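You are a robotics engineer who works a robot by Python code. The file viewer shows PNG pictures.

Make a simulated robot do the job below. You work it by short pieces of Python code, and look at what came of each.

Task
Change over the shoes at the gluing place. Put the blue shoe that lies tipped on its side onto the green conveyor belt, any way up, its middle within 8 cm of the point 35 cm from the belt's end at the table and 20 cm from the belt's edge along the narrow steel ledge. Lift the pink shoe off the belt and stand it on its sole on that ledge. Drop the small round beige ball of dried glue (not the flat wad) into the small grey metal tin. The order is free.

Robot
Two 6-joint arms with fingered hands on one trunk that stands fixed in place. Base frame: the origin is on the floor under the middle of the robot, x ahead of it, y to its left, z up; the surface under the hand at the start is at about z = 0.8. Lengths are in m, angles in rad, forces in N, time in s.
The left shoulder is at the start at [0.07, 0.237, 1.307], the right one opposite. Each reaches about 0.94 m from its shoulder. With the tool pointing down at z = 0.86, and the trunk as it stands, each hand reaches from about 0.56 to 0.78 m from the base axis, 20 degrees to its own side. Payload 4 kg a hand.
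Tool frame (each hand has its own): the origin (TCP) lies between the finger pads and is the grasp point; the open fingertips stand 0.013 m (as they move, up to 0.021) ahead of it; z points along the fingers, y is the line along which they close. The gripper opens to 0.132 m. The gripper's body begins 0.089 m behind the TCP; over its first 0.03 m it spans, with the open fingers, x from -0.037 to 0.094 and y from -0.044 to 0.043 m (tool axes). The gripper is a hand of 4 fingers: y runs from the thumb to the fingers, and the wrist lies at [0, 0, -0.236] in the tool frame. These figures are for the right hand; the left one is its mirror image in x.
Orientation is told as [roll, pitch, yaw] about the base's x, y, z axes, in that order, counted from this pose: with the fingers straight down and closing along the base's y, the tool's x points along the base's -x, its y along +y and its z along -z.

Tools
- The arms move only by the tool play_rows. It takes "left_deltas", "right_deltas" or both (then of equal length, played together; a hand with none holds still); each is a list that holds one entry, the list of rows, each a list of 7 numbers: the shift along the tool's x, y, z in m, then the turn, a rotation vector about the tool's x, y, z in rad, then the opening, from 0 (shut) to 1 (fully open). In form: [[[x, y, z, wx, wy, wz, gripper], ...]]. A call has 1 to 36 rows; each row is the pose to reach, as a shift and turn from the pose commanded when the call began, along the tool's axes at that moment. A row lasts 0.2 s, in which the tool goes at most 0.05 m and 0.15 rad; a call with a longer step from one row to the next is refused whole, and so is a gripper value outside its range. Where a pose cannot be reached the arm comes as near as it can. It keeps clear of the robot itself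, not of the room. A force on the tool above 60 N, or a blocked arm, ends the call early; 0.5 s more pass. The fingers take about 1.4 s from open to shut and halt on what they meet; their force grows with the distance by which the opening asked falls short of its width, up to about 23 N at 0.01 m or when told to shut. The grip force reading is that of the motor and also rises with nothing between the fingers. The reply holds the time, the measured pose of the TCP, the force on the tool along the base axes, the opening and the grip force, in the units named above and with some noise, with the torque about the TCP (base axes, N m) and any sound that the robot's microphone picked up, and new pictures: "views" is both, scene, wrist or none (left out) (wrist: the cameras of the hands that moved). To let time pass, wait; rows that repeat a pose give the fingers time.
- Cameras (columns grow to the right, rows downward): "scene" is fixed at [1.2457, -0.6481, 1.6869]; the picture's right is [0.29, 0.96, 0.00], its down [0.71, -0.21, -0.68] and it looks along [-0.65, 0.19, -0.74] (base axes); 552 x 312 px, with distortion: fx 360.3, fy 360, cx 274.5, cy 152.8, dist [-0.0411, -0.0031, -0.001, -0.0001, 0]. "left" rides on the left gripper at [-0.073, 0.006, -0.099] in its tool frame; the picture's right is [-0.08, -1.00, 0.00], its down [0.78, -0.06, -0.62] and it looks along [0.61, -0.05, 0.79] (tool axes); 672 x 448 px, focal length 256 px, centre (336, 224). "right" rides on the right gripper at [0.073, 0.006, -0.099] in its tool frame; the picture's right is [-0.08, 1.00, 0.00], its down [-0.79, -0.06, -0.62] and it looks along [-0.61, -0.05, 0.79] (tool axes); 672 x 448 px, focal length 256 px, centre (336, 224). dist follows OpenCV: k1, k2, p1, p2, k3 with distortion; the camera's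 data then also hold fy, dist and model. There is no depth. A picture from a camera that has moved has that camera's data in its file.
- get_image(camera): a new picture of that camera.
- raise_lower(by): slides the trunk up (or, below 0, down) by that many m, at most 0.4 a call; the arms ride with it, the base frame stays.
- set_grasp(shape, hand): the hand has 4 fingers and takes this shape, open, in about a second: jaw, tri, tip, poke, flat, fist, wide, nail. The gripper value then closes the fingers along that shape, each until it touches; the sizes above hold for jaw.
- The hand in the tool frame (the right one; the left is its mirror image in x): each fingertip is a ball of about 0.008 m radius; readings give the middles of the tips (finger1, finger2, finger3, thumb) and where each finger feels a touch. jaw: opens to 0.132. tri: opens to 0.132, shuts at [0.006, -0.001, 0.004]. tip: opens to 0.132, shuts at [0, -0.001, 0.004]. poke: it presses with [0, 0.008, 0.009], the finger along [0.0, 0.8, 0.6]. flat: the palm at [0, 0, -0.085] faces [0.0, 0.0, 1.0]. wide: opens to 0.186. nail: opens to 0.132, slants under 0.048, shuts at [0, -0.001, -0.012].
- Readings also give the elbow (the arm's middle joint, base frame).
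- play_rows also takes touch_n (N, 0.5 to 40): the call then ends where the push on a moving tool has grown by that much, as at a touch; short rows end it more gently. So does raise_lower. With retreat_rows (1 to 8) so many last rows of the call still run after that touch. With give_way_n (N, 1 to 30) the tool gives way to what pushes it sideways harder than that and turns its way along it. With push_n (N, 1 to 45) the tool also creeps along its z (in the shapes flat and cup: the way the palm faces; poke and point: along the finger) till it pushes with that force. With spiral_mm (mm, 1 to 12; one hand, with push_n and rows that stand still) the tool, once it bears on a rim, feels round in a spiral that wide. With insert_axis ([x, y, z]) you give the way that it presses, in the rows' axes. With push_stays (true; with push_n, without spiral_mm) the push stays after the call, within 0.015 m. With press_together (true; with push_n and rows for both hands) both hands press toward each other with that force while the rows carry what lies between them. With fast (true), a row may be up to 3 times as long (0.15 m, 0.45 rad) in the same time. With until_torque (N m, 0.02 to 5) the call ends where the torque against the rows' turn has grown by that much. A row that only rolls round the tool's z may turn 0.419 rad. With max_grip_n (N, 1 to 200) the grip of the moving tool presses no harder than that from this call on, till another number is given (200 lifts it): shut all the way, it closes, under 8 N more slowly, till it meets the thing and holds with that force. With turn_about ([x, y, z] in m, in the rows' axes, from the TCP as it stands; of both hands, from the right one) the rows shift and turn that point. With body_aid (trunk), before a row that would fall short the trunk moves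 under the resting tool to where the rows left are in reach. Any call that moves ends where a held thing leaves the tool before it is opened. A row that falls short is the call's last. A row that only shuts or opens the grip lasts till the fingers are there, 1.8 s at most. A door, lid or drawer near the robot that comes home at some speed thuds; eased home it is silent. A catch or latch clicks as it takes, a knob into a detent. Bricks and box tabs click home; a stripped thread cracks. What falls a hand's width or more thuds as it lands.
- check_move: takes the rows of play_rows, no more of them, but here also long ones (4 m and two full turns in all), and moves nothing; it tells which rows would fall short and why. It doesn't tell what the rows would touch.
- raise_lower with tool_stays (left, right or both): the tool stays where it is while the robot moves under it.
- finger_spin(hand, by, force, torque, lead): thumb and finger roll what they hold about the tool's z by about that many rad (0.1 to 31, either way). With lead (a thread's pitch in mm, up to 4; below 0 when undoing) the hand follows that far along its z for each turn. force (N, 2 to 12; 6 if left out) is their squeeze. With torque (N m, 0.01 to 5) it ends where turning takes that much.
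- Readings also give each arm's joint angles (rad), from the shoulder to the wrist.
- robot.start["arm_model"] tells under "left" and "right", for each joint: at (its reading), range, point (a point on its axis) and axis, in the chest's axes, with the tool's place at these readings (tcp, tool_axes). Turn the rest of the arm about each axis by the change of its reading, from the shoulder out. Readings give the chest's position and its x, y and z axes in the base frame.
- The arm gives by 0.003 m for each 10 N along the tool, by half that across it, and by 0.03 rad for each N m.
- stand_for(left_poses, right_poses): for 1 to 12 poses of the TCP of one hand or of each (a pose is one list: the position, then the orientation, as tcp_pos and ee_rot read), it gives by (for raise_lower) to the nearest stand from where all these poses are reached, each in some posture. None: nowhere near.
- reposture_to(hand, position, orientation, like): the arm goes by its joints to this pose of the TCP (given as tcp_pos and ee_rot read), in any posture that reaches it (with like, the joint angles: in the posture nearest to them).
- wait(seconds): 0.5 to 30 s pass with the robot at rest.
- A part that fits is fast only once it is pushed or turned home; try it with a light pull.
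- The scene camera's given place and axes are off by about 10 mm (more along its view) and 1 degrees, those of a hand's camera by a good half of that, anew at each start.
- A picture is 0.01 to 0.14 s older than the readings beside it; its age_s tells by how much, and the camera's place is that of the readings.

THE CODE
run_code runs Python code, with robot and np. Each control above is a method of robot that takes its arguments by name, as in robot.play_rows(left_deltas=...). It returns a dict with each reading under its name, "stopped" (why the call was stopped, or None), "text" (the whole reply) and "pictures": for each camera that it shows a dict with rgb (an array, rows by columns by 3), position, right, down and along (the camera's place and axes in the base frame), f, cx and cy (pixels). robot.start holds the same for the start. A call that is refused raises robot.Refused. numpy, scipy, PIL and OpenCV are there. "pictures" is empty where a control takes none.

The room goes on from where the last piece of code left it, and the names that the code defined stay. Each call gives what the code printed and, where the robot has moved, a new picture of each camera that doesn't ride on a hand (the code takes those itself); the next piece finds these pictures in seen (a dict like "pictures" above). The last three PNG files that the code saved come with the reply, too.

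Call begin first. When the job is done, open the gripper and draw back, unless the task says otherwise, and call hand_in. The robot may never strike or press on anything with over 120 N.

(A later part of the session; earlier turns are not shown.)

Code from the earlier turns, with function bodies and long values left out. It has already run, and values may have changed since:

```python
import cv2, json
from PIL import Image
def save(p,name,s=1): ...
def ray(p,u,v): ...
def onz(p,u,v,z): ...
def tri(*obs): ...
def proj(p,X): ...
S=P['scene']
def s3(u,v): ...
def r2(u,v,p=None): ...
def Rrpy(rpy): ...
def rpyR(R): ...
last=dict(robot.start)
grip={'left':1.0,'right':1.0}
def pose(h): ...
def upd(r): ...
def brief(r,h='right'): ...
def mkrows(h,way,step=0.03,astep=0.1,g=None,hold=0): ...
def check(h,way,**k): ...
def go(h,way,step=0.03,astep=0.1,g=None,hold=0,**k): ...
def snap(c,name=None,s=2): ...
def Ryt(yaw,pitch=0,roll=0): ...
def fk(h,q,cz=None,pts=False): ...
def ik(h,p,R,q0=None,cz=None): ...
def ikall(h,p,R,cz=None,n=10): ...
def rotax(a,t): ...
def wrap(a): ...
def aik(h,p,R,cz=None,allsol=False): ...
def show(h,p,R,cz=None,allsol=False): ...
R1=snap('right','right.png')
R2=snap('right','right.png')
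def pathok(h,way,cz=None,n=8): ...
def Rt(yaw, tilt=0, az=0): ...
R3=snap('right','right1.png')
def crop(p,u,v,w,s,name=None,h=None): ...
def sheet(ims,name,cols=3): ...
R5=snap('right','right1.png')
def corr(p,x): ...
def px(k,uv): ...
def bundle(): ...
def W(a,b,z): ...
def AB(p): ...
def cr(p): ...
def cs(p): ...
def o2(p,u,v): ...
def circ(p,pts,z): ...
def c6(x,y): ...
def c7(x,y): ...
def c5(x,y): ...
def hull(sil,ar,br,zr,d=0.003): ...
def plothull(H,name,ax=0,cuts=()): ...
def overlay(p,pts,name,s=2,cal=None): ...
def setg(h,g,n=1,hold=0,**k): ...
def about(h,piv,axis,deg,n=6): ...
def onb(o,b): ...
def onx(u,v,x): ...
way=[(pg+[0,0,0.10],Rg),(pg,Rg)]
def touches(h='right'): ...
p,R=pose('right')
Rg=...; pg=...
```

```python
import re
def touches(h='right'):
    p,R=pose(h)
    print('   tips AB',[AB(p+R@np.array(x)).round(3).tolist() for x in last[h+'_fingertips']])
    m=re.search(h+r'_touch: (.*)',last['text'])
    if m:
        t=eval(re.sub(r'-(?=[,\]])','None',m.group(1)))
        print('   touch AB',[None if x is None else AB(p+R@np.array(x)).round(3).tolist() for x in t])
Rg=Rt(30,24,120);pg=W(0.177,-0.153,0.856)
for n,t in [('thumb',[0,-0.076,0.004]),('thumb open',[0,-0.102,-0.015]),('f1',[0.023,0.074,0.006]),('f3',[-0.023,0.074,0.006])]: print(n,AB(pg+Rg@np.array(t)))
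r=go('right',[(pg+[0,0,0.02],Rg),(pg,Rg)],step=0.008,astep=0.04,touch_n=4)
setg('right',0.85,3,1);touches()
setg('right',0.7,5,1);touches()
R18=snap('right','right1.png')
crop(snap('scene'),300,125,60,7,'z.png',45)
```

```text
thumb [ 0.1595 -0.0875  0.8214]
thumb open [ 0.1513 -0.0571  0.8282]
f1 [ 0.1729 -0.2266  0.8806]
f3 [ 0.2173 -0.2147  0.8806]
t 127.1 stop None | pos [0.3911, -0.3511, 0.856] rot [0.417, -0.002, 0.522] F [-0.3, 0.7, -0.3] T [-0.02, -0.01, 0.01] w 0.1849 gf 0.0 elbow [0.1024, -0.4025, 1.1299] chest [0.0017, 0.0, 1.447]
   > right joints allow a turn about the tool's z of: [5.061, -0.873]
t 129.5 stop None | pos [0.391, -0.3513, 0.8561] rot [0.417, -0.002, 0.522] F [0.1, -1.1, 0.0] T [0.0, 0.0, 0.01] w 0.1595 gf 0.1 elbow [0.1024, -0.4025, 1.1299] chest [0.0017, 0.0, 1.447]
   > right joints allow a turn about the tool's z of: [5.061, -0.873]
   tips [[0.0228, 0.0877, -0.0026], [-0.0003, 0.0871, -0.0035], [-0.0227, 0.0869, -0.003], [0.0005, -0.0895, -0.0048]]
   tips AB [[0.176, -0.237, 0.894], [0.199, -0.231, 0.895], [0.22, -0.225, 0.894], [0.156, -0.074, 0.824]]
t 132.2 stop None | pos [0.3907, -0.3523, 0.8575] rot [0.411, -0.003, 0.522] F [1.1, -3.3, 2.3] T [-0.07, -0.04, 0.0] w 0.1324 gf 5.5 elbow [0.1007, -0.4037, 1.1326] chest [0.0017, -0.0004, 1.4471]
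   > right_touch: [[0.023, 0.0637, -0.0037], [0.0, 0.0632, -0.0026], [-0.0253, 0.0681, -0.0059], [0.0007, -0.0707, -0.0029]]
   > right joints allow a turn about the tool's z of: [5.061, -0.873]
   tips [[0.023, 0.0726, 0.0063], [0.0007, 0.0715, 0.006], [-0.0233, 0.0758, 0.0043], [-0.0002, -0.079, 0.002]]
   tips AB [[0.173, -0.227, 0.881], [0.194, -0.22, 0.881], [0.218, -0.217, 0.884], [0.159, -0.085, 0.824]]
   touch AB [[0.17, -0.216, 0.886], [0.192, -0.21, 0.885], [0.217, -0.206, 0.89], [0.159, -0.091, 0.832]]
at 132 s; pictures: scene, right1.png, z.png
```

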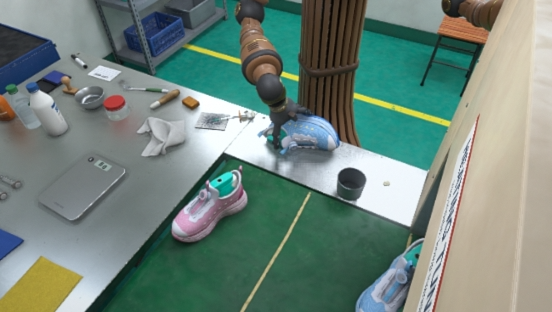

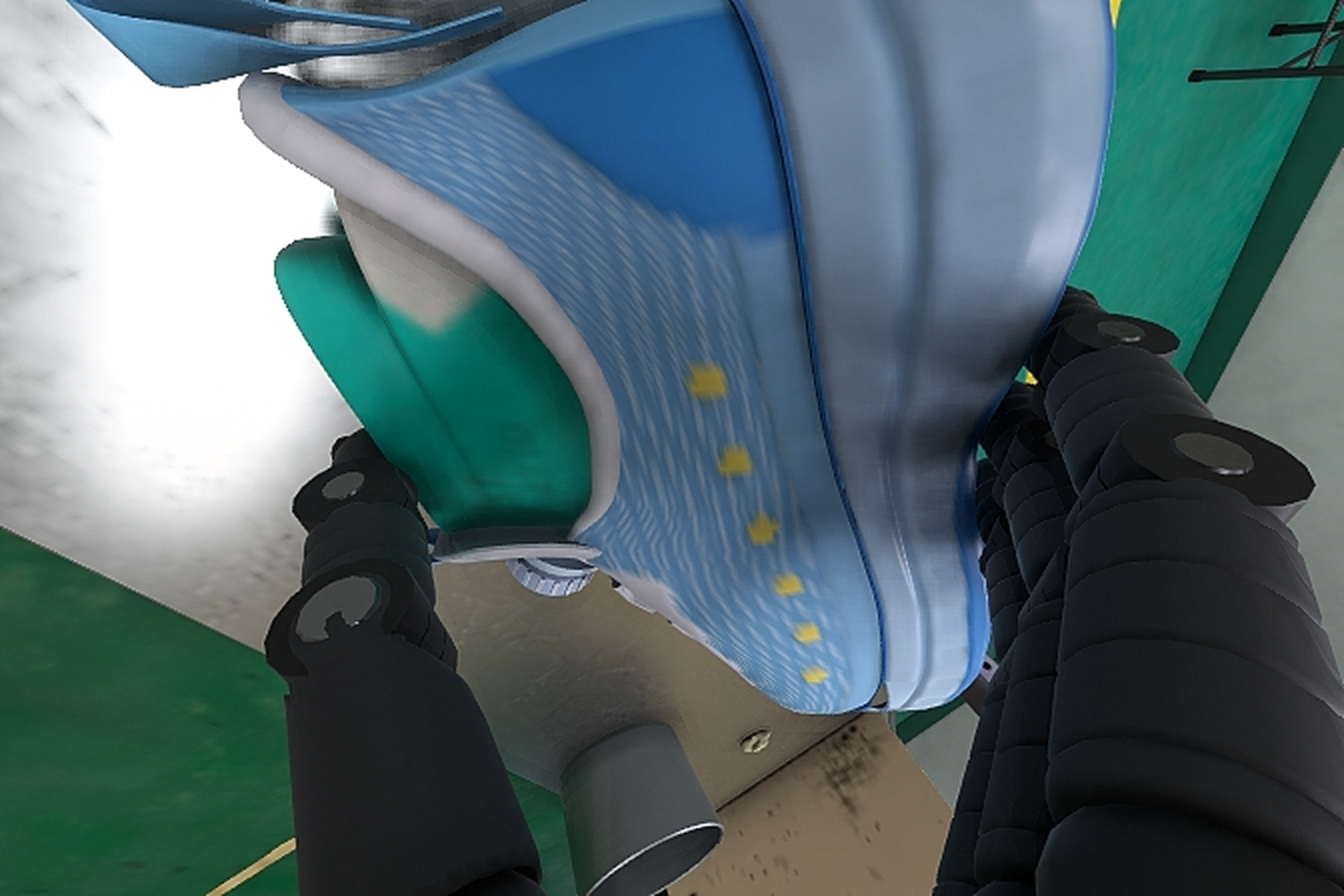

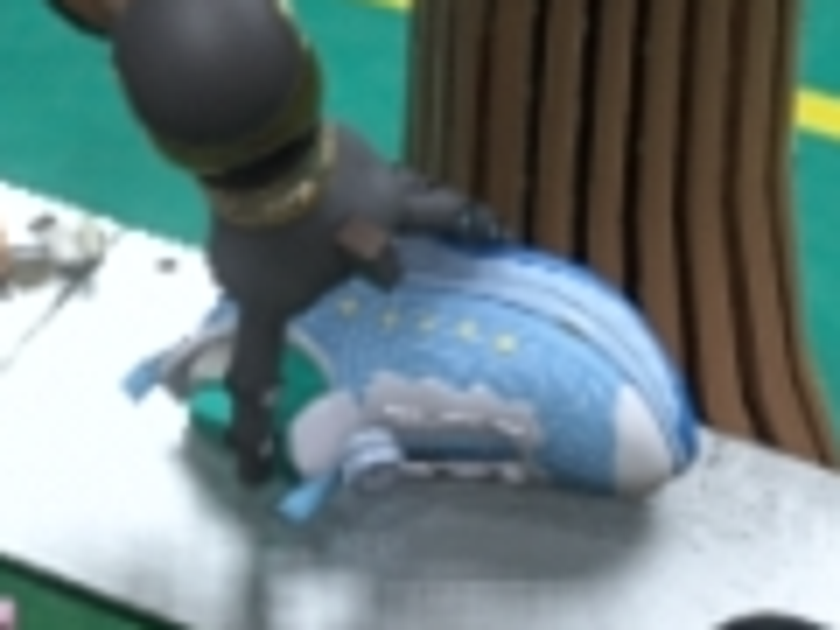

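```python
setg('right',0.0,1,4);touches()
r=upd(robot.wait(seconds=1));brief(r);touches()
```

```text
t 133.6 stop None | pos [0.3909, -0.3526, 0.8575] rot [0.409, -0.001, 0.523] F [1.3, -3.8, 1.9] T [-0.17, -0.18, 0.04] w 0.1307 gf 23.2 elbow [0.1018, -0.4047, 1.1313] chest [0.0017, -0.0005, 1.447]
   > right_touch: [[0.0228, 0.065, -0.0039], [0.0001, 0.064, -0.002], [-0.0251, 0.0684, -0.0064], [0.0002, -0.0697, -0.0043]]
   > right joints allow a turn about the tool's z of: [5.061, -0.873]
   tips [[0.0228, 0.071, 0.0063], [-0.0001, 0.0701, 0.0056], [-0.0233, 0.0746, 0.004], [0.0004, -0.0784, 0.0017]]
   tips AB [[0.172, -0.225, 0.88], [0.194, -0.218, 0.88], [0.218, -0.216, 0.884], [0.158, -0.085, 0.825]]
   touch AB [[0.17, -0.216, 0.887], [0.192, -0.21, 0.885], [0.217, -0.206, 0.891], [0.16, -0.091, 0.834]]
t 134.6 stop None | pos [0.3909, -0.3526, 0.8575] rot [0.409, -0.001, 0.523] F [0.6, -3.1, 1.2] T [-0.16, -0.17, 0.03] w 0.1307 gf 23.3 elbow [0.1018, -0.4047, 1.1313] chest [0.0017, -0.0005, 1.447]
   > right_touch: [[0.0236, 0.0651, -0.0044], [0.0005, 0.0638, -0.0017], [-0.0255, 0.0674, -0.0052], [0.0005, -0.0695, -0.0048]]
   tips AB [[0.172, -0.225, 0.88], [0.194, -0.218, 0.88], [0.218, -0.216, 0.884], [0.158, -0.085, 0.825]]
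   touch AB [[0.169, -0.216, 0.887], [0.191, -0.21, 0.884], [0.217, -0.205, 0.889], [0.159, -0.091, 0.834]]
at 135 s; pictures: scene
```

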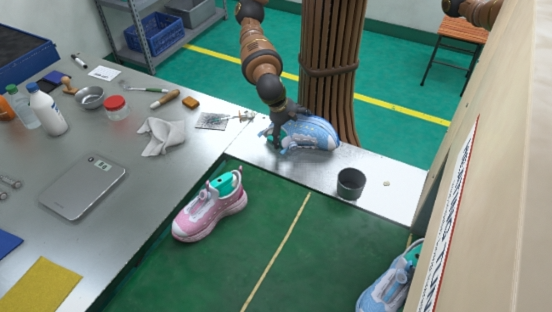

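```python
p,R=pose('right')
r=go('right',[(p+[0,0,0.02],R)],step=0.003);touches()
A=snap('right')
r=upd(robot.wait(seconds=2));brief(r);touches()
B=snap('right')
sheet([Image.fromarray(x['rgb']) for x in (R18,A,B)]+[crop(snap('scene'),300,120,70,4.5,None,50)],'z.png',2)
```

```text
t 136.3 stop None | pos [0.3913, -0.3514, 0.8759] rot [0.412, 0.002, 0.522] F [-0.7, 0.1, -7.5] T [-0.23, 0.04, 0.03] w 0.1301 gf 23.0 elbow [0.1015, -0.4153, 1.1317] chest [0.0016, -0.0002, 1.4478]
   > right_touch: [[0.023, 0.0641, -0.0046], [0.0008, 0.0637, -0.0008], [-0.0252, 0.067, -0.0043], [0.0008, -0.0714, -0.0037]]
   > right joints allow a turn about the tool's z of: [5.061, -0.873]
   tips AB [[0.174, -0.226, 0.899], [0.196, -0.219, 0.899], [0.218, -0.218, 0.902], [0.159, -0.086, 0.843]]
   touch AB [[0.171, -0.216, 0.906], [0.193, -0.211, 0.902], [0.218, -0.206, 0.907], [0.16, -0.09, 0.851]]
t 138.3 stop None | pos [0.3912, -0.3513, 0.8755] rot [0.414, 0.001, 0.522] F [-1.0, 0.3, -8.4] T [-0.22, 0.04, -0.02] w 0.1309 gf 22.7 elbow [0.0975, -0.4149, 1.1349] chest [0.0017, -0.0002, 1.4478]
   > right_touch: [[0.0227, 0.0645, -0.0042], [0.0001, 0.0649, -0.0006], [-0.0249, 0.0674, -0.0031], [0.0015, -0.0709, -0.0036]]
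   tips AB [[0.174, -0.226, 0.898], [0.196, -0.219, 0.899], [0.218, -0.218, 0.901], [0.159, -0.086, 0.842]]
   touch AB [[0.171, -0.216, 0.905], [0.193, -0.212, 0.902], [0.218, -0.207, 0.905], [0.159, -0.091, 0.85]]
at 138 s; pictures: scene, z.png
```

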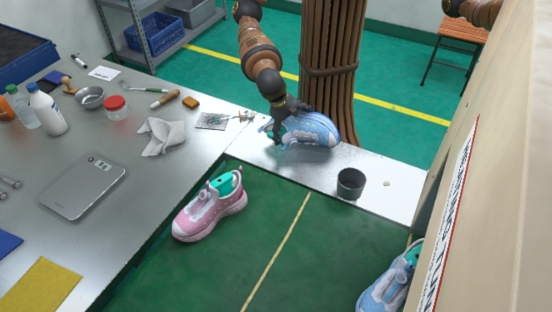

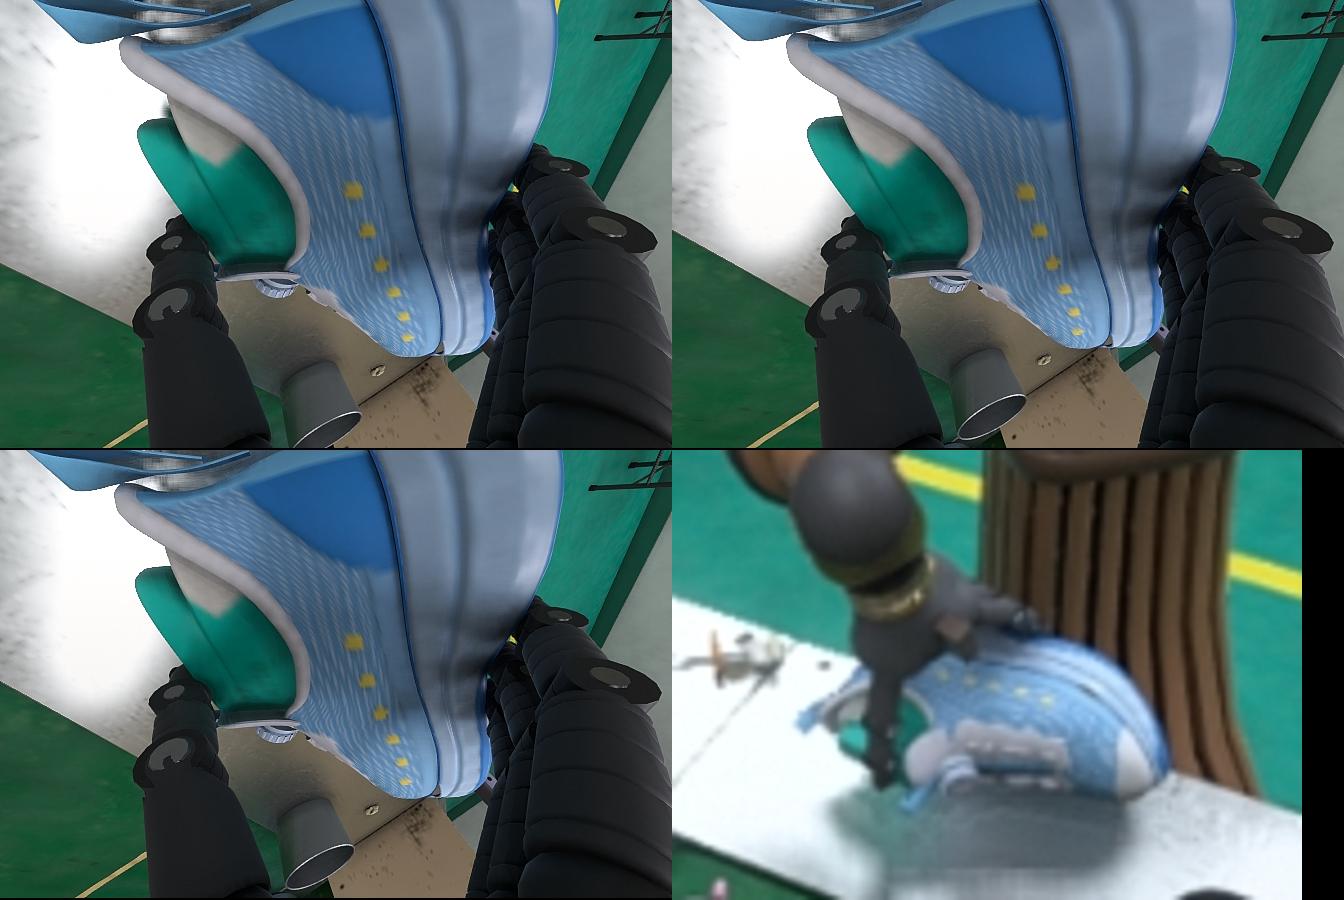

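```python
silP=[(cr(R1),2,[(582,279),(605,290),(620,312),(621,332),(608,350),(606,368),(590,376),(560,392),(541,400),(540,409),(515,410),(506,418),(490,417),(462,421),(441,408),(432,385),(438,355),(455,333),(480,321),(515,316),(535,303),(555,284)]),
(cr(R2),2,[(460,137),(490,145),(520,172),(537,205),(535,235),(520,258),(495,277),(494,292),(450,312),(410,336),(411,348),(400,356),(370,355),(352,350),(348,366),(337,368),(333,362),(305,361),(277,345),(263,312),(268,275),(280,243),(305,218),(350,207),(385,195),(405,165),(430,145)]),
(cr(R3),2,[(785,293),(808,300),(825,325),(832,360),(838,385),(852,410),(870,430),(878,470),(876,500),(860,516),(857,528),(840,524),(820,521),(790,503),(765,470),(752,425),(735,397),(717,365),(714,335),(730,312),(755,298)]),
(cr(R5),2,[(530,524),(565,522),(598,526),(601,550),(596,590),(596,615),(584,635),(586,675),(575,688),(563,692),(563,710),(551,711),(548,692),(532,682),(527,663),(510,655),(497,620),(500,595),(513,578),(513,545)]),
(cs(S),3,[(722,495),(729,505),(729,560),(742,580),(744,605),(730,630),(695,645),(667,660),(642,692),(606,720),(565,729),(529,722),(512,700),(514,670),(533,638),(568,606),(596,578),(615,563),(616,544),(626,539),(632,541),(660,523),(690,511),(710,507),(716,508)])]
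HP=hull(silP,(0.0,0.25),(0.03,0.45),(0.796,0.97))
print(HP.min(0),HP.max(0),HP.mean(0))
Hs=HP[:,[1,0,2]];plothull(Hs,'z.png')
pinkpoly=cv2.convexHull((HP[:,:2]*1000).astype(np.float32))
foot=np.array([(0.09,-0.22),(0.14,-0.238),(0.19,-0.225),(0.29,-0.22),(0.342,-0.17),(0.325,-0.143),(0.23,-0.12),(0.21,-0.095),(0.185,-0.063),(0.11,-0.095),(0.075,-0.097),(0.085,-0.14)])
foot=np.concatenate([np.linspace(foot[i],foot[(i+1)%len(foot)],5) for i in range(len(foot))])
pc,Rc=pose('right');t0=AB(pc)[:2];TIN=AB([0.6488,-0.2552,0.86])
def footat(a,b,deg):
    Q=rotax([0,0,1],np.radians(deg))
    return np.array([AB(W(a,b,0)+Q@(W(*f,0)-W(*t0,0)))[:2] for f in foot])
def clear(a,b,deg):
    F=footat(a,b,deg)
    return round(min(-cv2.pointPolygonTest(pinkpoly,(float(x*1000),float(y*1000)),True) for x,y in F)/1000,3),round(np.linalg.norm(F-TIN[:2],axis=1).min()-0.043,3)
path=[(t0[0],t0[1],0),(0.19,-0.115,-10),(0.205,-0.07,-45),(0.26,-0.01,-70),(0.31,0.06,-80),(0.35,0.13,-90),(0.365,0.175,-110)]
for i in range(len(path)-1):
    for t in(0.5,1): 
        x=np.array(path[i])*(1-t)+np.array(path[i+1])*t;print(x,clear(*x))
F=footat(*path[-1]);print('centre',(F.min(0)+F.max(0))/2,F.min(0),F.max(0))
for cz in(1.447,1.35,1.28,1.22):
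    print(cz,[max([round(float(m),2) for q,m in aik('right',W(a,b,0.872),rotax([0,0,1],np.radians(d))@Rc,cz) if q[5]<0 and q[1]<1.5] or [-1]) for a,b,d in path])
```

```text
[0.036 0.084 0.796] [0.177 0.348 0.943] [0.111  0.2122 0.8455]
[ 0.1841 -0.135  -5.    ] (0.137, np.float64(0.078))
[  0.19   -0.115 -10.   ] (0.118, np.float64(0.053))
[  0.1975  -0.0925 -27.5   ] (0.096, np.float64(0.036))
[  0.205  -0.07  -45.   ] (0.085, np.float64(0.055))
[  0.2325  -0.04   -57.5   ] (0.074, np.float64(0.058))
[  0.26  -0.01 -70.  ] (0.07, np.float64(0.057))
[  0.285   0.025 -75.   ] (0.067, np.float64(0.03))
[  0.31   0.06 -80.  ] (0.067, np.float64(0.019))
[  0.33    0.095 -85.   ] (0.069, np.float64(0.016))
[  0.35   0.13 -90.  ] (0.081, np.float64(0.041))
[   0.3575    0.1525 -100.    ] (0.089, np.float64(0.069))
[   0.365    0.175 -110.   ] (0.099, np.float64(0.085))
centre [0.3663 0.1962] [0.2763 0.0583] [0.4563 0.3342]
1.447 [0.27, 0.33, 0.6, 0.72, 0.81, -1, -1]
1.35 [0.15, 0.21, 0.5, 0.56, 0.59, 0.72, 0.55]
1.28 [0.1, 0.14, 0.47, 0.46, 0.45, 0.55, 0.69]
1.22 [0.07, 0.1, 0.45, 0.37, 0.33, 0.42, 0.55]
at 138 s; pictures: z.png
```

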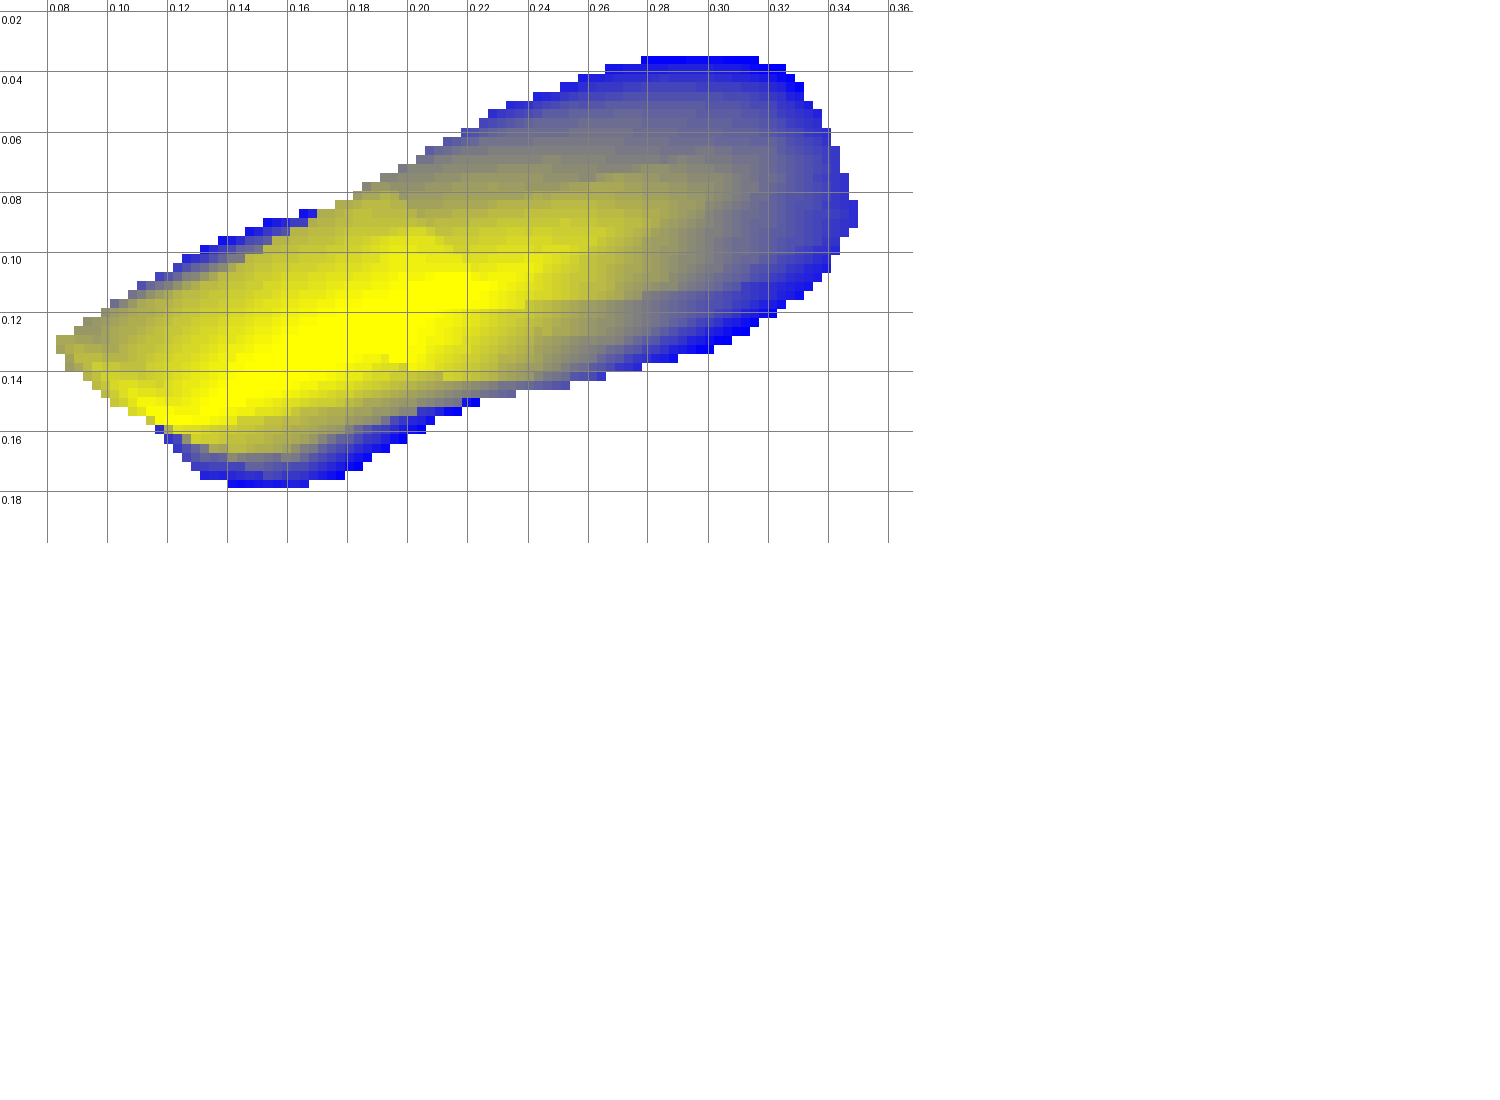

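```python
path=[(t0[0],t0[1],0),(0.18,-0.115,-10),(0.195,-0.07,-45),(0.245,-0.005,-68),(0.285,0.07,-80),(0.33,0.15,-92),(0.36,0.178,-105)]
print([clear(*(np.array(path[i])*(1-t)+np.array(path[i+1])*t)) for i in range(len(path)-1) for t in(.5,1)])
def wp(i,z=0.88): a,b,d=path[i];return (W(a,b,z),rotax([0,0,1],np.radians(d))@Rc)
r=go('right',[wp(1),wp(2),wp(3)],step=0.008,astep=0.04);touches()
A=snap('right')
sheet([Image.fromarray(x['rgb']) for x in (B,A)],'z.png',2)
```

```text
[(0.135, np.float64(0.082)), (0.114, np.float64(0.061)), (0.094, np.float64(0.046)), (0.084, np.float64(0.065)), (0.067, np.float64(0.067)), (0.057, np.float64(0.071)), (0.046, np.float64(0.052)), (0.041, np.float64(0.045)), (0.043, np.float64(0.042)), (0.061, np.float64(0.066)), (0.076, np.float64(0.083)), (0.092, np.float64(0.094))]
t 145.5 stop None | pos [0.5444, -0.412, 0.8798] rot [0.414, 0.003, -0.662] F [-0.6, 0.0, -8.0] T [-0.05, 0.18, -0.01] w 0.13 gf 23.3 elbow [0.1512, -0.4224, 1.1497] chest [0.0019, -0.0004, 1.4478]
   > right_touch: [[0.0226, 0.0642, -0.004], [-0.0001, 0.0641, -0.0001], [-0.0247, 0.068, -0.0007], [0.0014, -0.0696, -0.0024]]
   > right joints allow a turn about the tool's z of: [4.014, -1.745]
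   tips AB [[0.308, -0.035, 0.903], [0.309, -0.012, 0.903], [0.315, 0.011, 0.904], [0.173, 0.005, 0.847]]
   touch AB [[0.297, -0.033, 0.909], [0.302, -0.011, 0.906], [0.308, 0.013, 0.908], [0.179, 0.003, 0.854]]
at 145 s; pictures: scene, z.png
```

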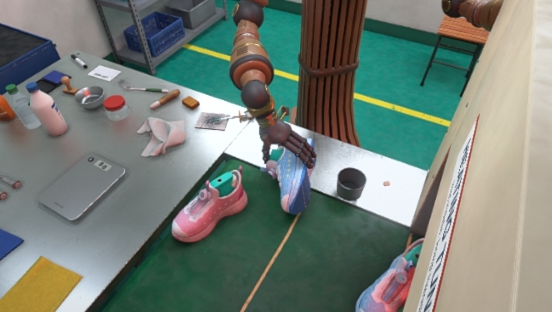

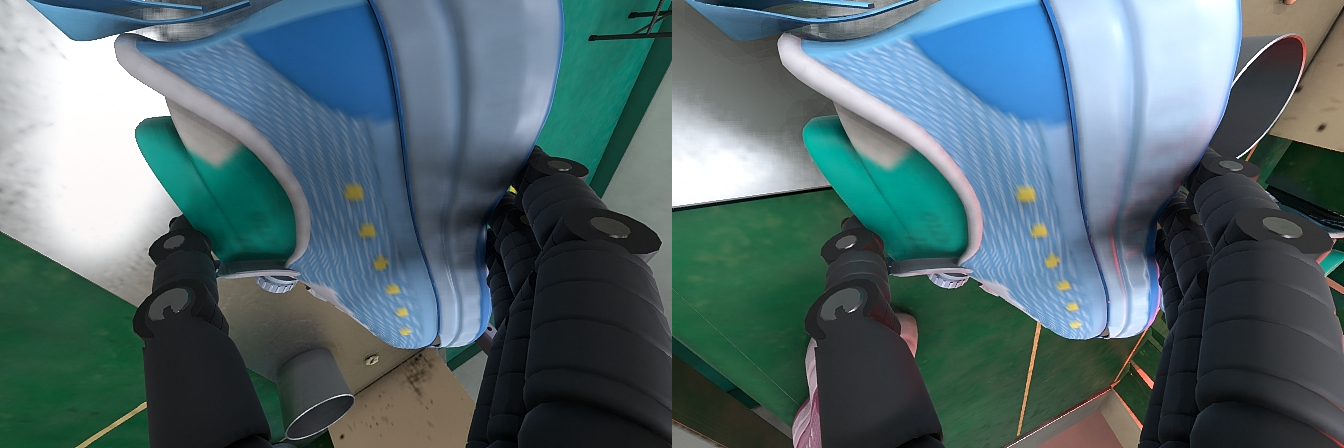

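```python
r=go('right',[wp(4,0.878)],step=0.01,astep=0.04)
r=upd(robot.raise_lower(by=-0.12,tool_stays='right'));brief(r);touches()
if r['stopped'] is None and r['right_grip_width']>0.12:
    r=go('right',[wp(5,0.876),wp(6,0.876)],step=0.009,astep=0.04);touches()
    r=go('right',[wp(6,0.848)],step=0.003,touch_n=6);touches()
    r=upd(robot.wait(seconds=0.5));brief(r)
A=snap('right')
sheet([Image.fromarray(x['rgb']) for x in (B,A)],'z.png',2)
```

```text
t 148.2 stop None | pos [0.6282, -0.435, 0.8787] rot [0.412, 0.008, -0.873] F [0.2, 0.1, -7.9] T [-0.04, 0.19, 0.0] w 0.13 gf 22.8 elbow [0.2373, -0.3955, 1.1709] chest [0.0026, -0.0015, 1.4467]
   > right_touch: [[0.023, 0.0631, -0.0045], [0.0002, 0.0637, -0.0003], [-0.0247, 0.068, -0.0005], [0.0009, -0.0713, -0.0029]]
   > right joints allow a turn about the tool's z of: [4.014, -1.92]
t 150.6 stop None | pos [0.6268, -0.4354, 0.8776] rot [0.412, 0.008, -0.873] F [0.9, 0.1, -8.1] T [-0.04, 0.21, 0.02] w 0.13 gf 22.9 elbow [0.2178, -0.4317, 1.0626] chest [0.0011, -0.0009, 1.3261]
   > right_touch: [[0.0229, 0.0639, -0.0035], [0.0, 0.0637, -0.0003], [-0.0247, 0.0673, 0.0004], [0.0014, -0.0707, -0.0032]]
   tips AB [[0.355, 0.055, 0.9], [0.351, 0.077, 0.901], [0.352, 0.1, 0.902], [0.214, 0.064, 0.845]]
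   touch AB [[0.344, 0.054, 0.907], [0.343, 0.076, 0.903], [0.345, 0.101, 0.904], [0.22, 0.064, 0.852]]
t 154.4 stop None | pos [0.7548, -0.4562, 0.8777] rot [0.419, 0.002, -1.31] F [-0.2, 0.3, -8.7] T [0.04, 0.27, 0.0] w 0.1303 gf 22.5 elbow [0.3358, -0.3749, 1.1282] chest [0.0031, -0.0001, 1.3273]
   > right_touch: [[0.0228, 0.064, -0.004], [0.0003, 0.0641, 0.0011], [-0.0256, 0.0684, 0.0016], [0.0012, -0.0705, -0.0022]]
   > right joints allow a turn about the tool's z of: [3.491, -2.269]
   tips AB [[0.431, 0.19, 0.901], [0.418, 0.209, 0.899], [0.409, 0.231, 0.903], [0.3, 0.14, 0.844]]
   touch AB [[0.422, 0.185, 0.907], [0.412, 0.206, 0.903], [0.403, 0.23, 0.904], [0.305, 0.143, 0.851]]
t 156.6 stop stopped in row 8 (right hand): the force on the tool changed by as much as was asked; the commanded pose now lies on the row's line, as far along as the tool got | pos [0.7565, -0.4578, 0.8613] rot [0.422, -0.009, -1.31] F [0.0, 0.6, -6.7] T [-0.01, 0.0, 0.08] w 0.13 gf 23.4 elbow [0.3392, -0.3749, 1.1284] chest [0.0008, 0.0004, 1.3272]
   > right_touch: [[0.0229, 0.0633, -0.0039], [0.0, 0.0645, 0.0011], [-0.0246, 0.0677, 0.0012], [0.0019, -0.0712, -0.0015]]
   > right joints allow a turn about the tool's z of: [3.491, -2.269]
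   > stopped in row 8 (right hand): the force on the tool changed by as much as was asked; the commanded pose now lies on the row's line, as far along as the tool got
   tips AB [[0.431, 0.193, 0.884], [0.419, 0.211, 0.883], [0.41, 0.233, 0.888], [0.3, 0.143, 0.828]]
   touch AB [[0.421, 0.187, 0.891], [0.413, 0.208, 0.887], [0.403, 0.231, 0.888], [0.305, 0.144, 0.833]]
t 157.1 stop None | pos [0.7564, -0.4581, 0.8614] rot [0.422, -0.007, -1.31] F [0.1, 0.6, -6.5] T [-0.03, -0.01, 0.13] w 0.13 gf 23.3 elbow [0.3399, -0.3699, 1.1299] chest [0.0009, 0.0002, 1.3272]
   > right_touch: [[0.0228, 0.064, -0.0041], [-0.0002, 0.0644, 0.0014], [-0.0252, 0.0675, 0.001], [0.0009, -0.071, -0.0022]]
at 157 s; pictures: scene, z.png
```

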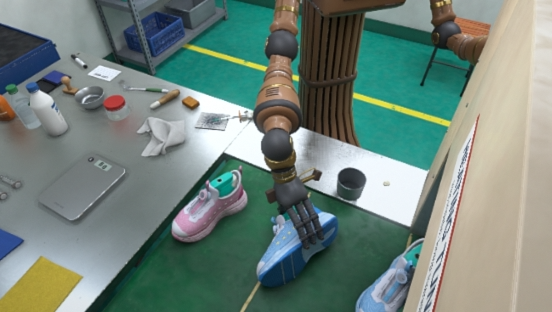

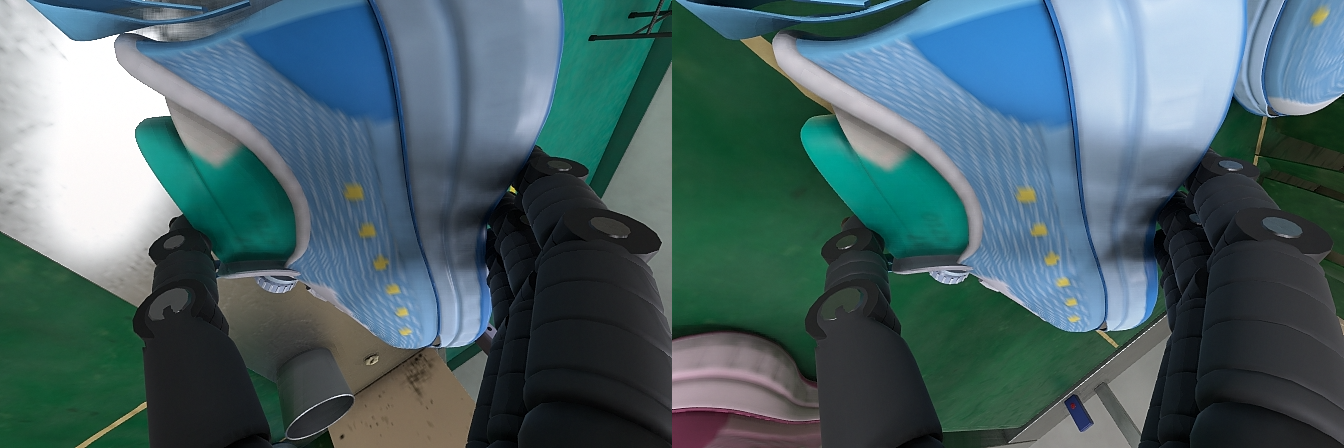

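```python
for i in range(5):
    p,R=pose('right')
    r=go('right',[(p-[0,0,0.003],R)],step=0.0015,hold=2)
    if r['right_mean force'][2]>-2.0: break
print(r['right_mean force'])
grip['right']=0.68
setg('right',0.78,4);setg('right',1.0,3,hold=2);touches()
p,R=pose('right')
r=go('right',[(p-0.05*R[:,2],R),(p-0.05*R[:,2]+[-0.03,0,0.08],R)],step=0.012)
R19=snap('right','right1.png')
```

```text
t 158.1 stop None | pos [0.754, -0.4583, 0.8605] rot [0.426, -0.012, -1.304] F [-0.6, 3.9, -3.8] T [-0.05, -0.23, 0.24] w 0.13 gf 23.0 elbow [0.3381, -0.3716, 1.1325] chest [0.0002, 0.0005, 1.3263]
   > right_touch: [[0.0231, 0.0647, -0.0037], [-0.0007, 0.0644, 0.0011], [-0.0253, 0.0678, -0.0003], [0.001, -0.0716, -0.002]]
   > right joints allow a turn about the tool's z of: [3.491, -2.269]
t 159.2 stop None | pos [0.7556, -0.4569, 0.8591] rot [0.43, -0.012, -1.301] F [-3.3, 4.6, -1.8] T [-0.12, -0.34, 0.3] w 0.13 gf 23.0 elbow [0.3378, -0.3716, 1.1293] chest [-0.0003, 0.001, 1.3263]
   > right_touch: [[0.0227, 0.0649, -0.0033], [0.001, 0.0644, 0.0005], [-0.025, 0.068, -0.002], [0.0016, -0.0707, -0.0015]]
   > right joints allow a turn about the tool's z of: [3.665, -2.269]
[-3.14, 4.71, -1.8]
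t 162.4 stop None | pos [0.7521, -0.4573, 0.8575] rot [0.437, -0.019, -1.3] F [-0.7, 0.7, 0.1] T [-0.01, -0.01, -0.07] w 0.145 gf 0.1 elbow [0.3346, -0.3729, 1.1261] chest [0.0001, 0.0003, 1.3263]
   > right joints allow a turn about the tool's z of: [3.491, -2.269]
   tips [[0.0228, 0.0807, 0.0013], [-0.0002, 0.0799, 0.0025], [-0.0232, 0.0811, 0.0011], [-0.0004, -0.0828, -0.0011]]
t 164.5 stop None | pos [0.7521, -0.4574, 0.8577] rot [0.438, -0.019, -1.299] F [1.0, -0.3, -0.4] T [0.0, 0.02, -0.01] w 0.1862 gf 0.1 elbow [0.3346, -0.3729, 1.1261] chest [-0.0, 0.0004, 1.3263]
   > right joints allow a turn about the tool's z of: [3.491, -2.269]
   tips [[0.0232, 0.1025, -0.0125], [-0.0002, 0.1014, -0.0131], [-0.0229, 0.1024, -0.0125], [-0.0007, -0.1025, -0.0161]]
   tips AB [[0.446, 0.197, 0.912], [0.434, 0.217, 0.913], [0.424, 0.237, 0.913], [0.271, 0.127, 0.829]]
t 168.1 stop None | pos [0.7083, -0.4639, 0.9817] rot [0.413, -0.005, -1.313] F [0.3, 0.1, -0.5] T [-0.01, 0.0, -0.01] w 0.1862 gf 0.1 elbow [0.2947, -0.412, 1.1078] chest [-0.0, 0.0004, 1.3263]
   > right joints allow a turn about the tool's z of: [3.316, -2.443]
at 168 s; pictures: scene, right1.png
```

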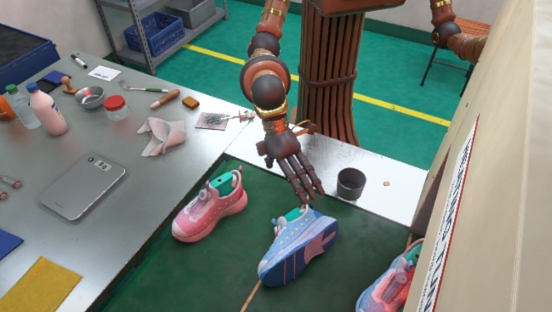

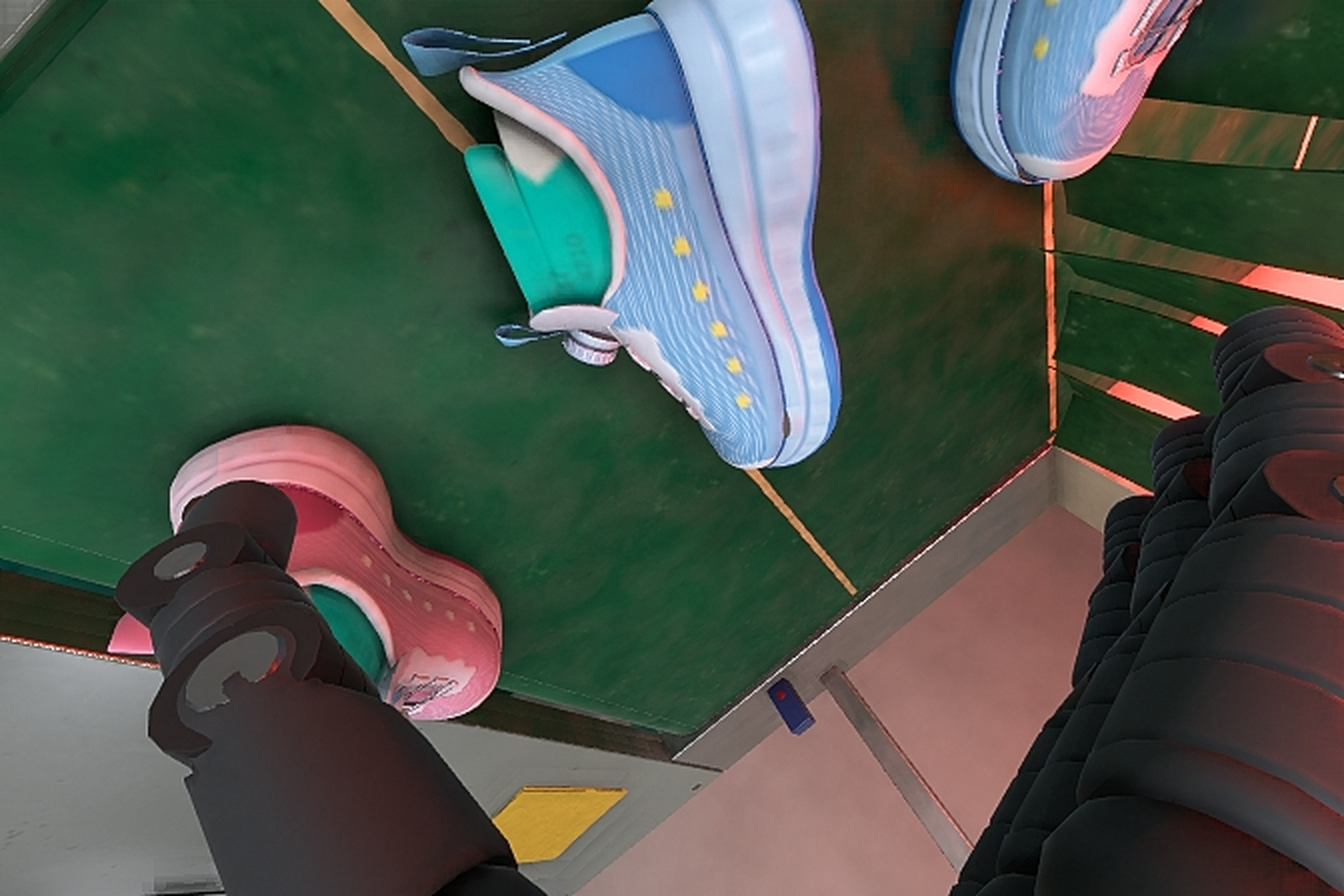

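```python
for uv,z in [((743,401),0.8823),((718,328),0.877),((700,290),0.874),((663,199),0.867)]: print('blue dot',AB(onz(*o2(R19,*uv),z)))
p,R=pose('right')
way=[(W(0.20,0.10,1.03),Rt(-62,15,-40))]
if pathok('right',way): go('right',way)
r=upd(robot.set_grasp(shape='jaw',hand='right'));grip['right']=1.0
way=[(W(0.145,0.11,1.0),Rt(-62,10,-55))]
if pathok('right',way): go('right',way)
R20=snap('right','right1.png')
r=upd(robot.raise_lower(by=-0.06,tool_stays='right'));brief(r)
way=[(W(0.125,0.19,1.02),Rt(-150,12,-45)),(W(0.11,0.235,1.0),Rt(-242,12,-55))]
if pathok('right',way): go('right',way[:1]);go('right',way[1:])
R21=snap('right','right2.png')
```

```text
blue dot [0.3457 0.2421 0.8823]
blue dot [0.3569 0.2024 0.877 ]
blue dot [0.3602 0.1832 0.874 ]
blue dot [0.3693 0.146  0.867 ]
  q [ 0.52  0.69  0.    1.6   0.52 -1.91 -0.54] margin 0.09
t 169.7 stop None | pos [0.5864, -0.5175, 1.0286] rot [0.104, -0.241, -1.095] F [0.0, -0.4, -0.3] T [-0.02, 0.04, -0.05] w 0.1862 gf 0.2 elbow [0.2341, -0.4656, 1.1012] chest [0.0004, 0.0004, 1.3263]
   > right joints allow a turn about the tool's z of: [3.491, -2.443]
  q [ 0.46  0.79  0.    1.51  0.62 -1.88 -0.59] margin 0.1
t 171.7 stop None | pos [0.5541, -0.5619, 1.001] rot [0.024, -0.174, -1.086] F [-0.2, -0.5, -0.2] T [-0.01, -0.02, -0.01] w 0.1321 gf 0.2 elbow [0.2092, -0.4921, 1.1165] chest [-0.0003, -0.0, 1.3263]
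   > right joints allow a turn about the tool's z of: [3.491, -2.269]
t 173.3 stop None | pos [0.5549, -0.5602, 1.0007] rot [0.024, -0.176, -1.086] F [0.2, 0.1, 0.2] T [0.01, 0.03, -0.01] w 0.1321 gf 0.0 elbow [0.2289, -0.4941, 1.0747] chest [-0.0003, 0.0005, 1.2677]
  q [ 0.77  0.79  0.    1.21  0.51 -1.88  0.72] margin 0.02
  q [ 0.93  0.74  0.    0.91  0.35 -1.76  2.17] margin 0.02
t 176.9 stop None | pos [0.597, -0.6326, 1.0188] rot [0.197, 0.054, -2.609] F [0.5, 0.5, 0.4] T [0.02, 0.01, 0.0] w 0.1321 gf 0.2 elbow [0.2707, -0.4918, 1.1108] chest [-0.0, 0.0005, 1.2676]
   > right joints allow a turn about the tool's z of: [2.269, -3.665]
t 180.8 stop None | pos [0.6202, -0.6759, 1.0016] rot [-0.026, 0.214, 2.048] F [-0.3, -1.0, -0.4] T [0.01, 0.01, -0.04] w 0.1321 gf 0.0 elbow [0.3008, -0.4785, 1.1319] chest [-0.0001, 0.0005, 1.2676]
   > right joints allow a turn about the tool's z of: [0.698, -5.061]
at 181 s; pictures: scene, right1.png, right2.png
```

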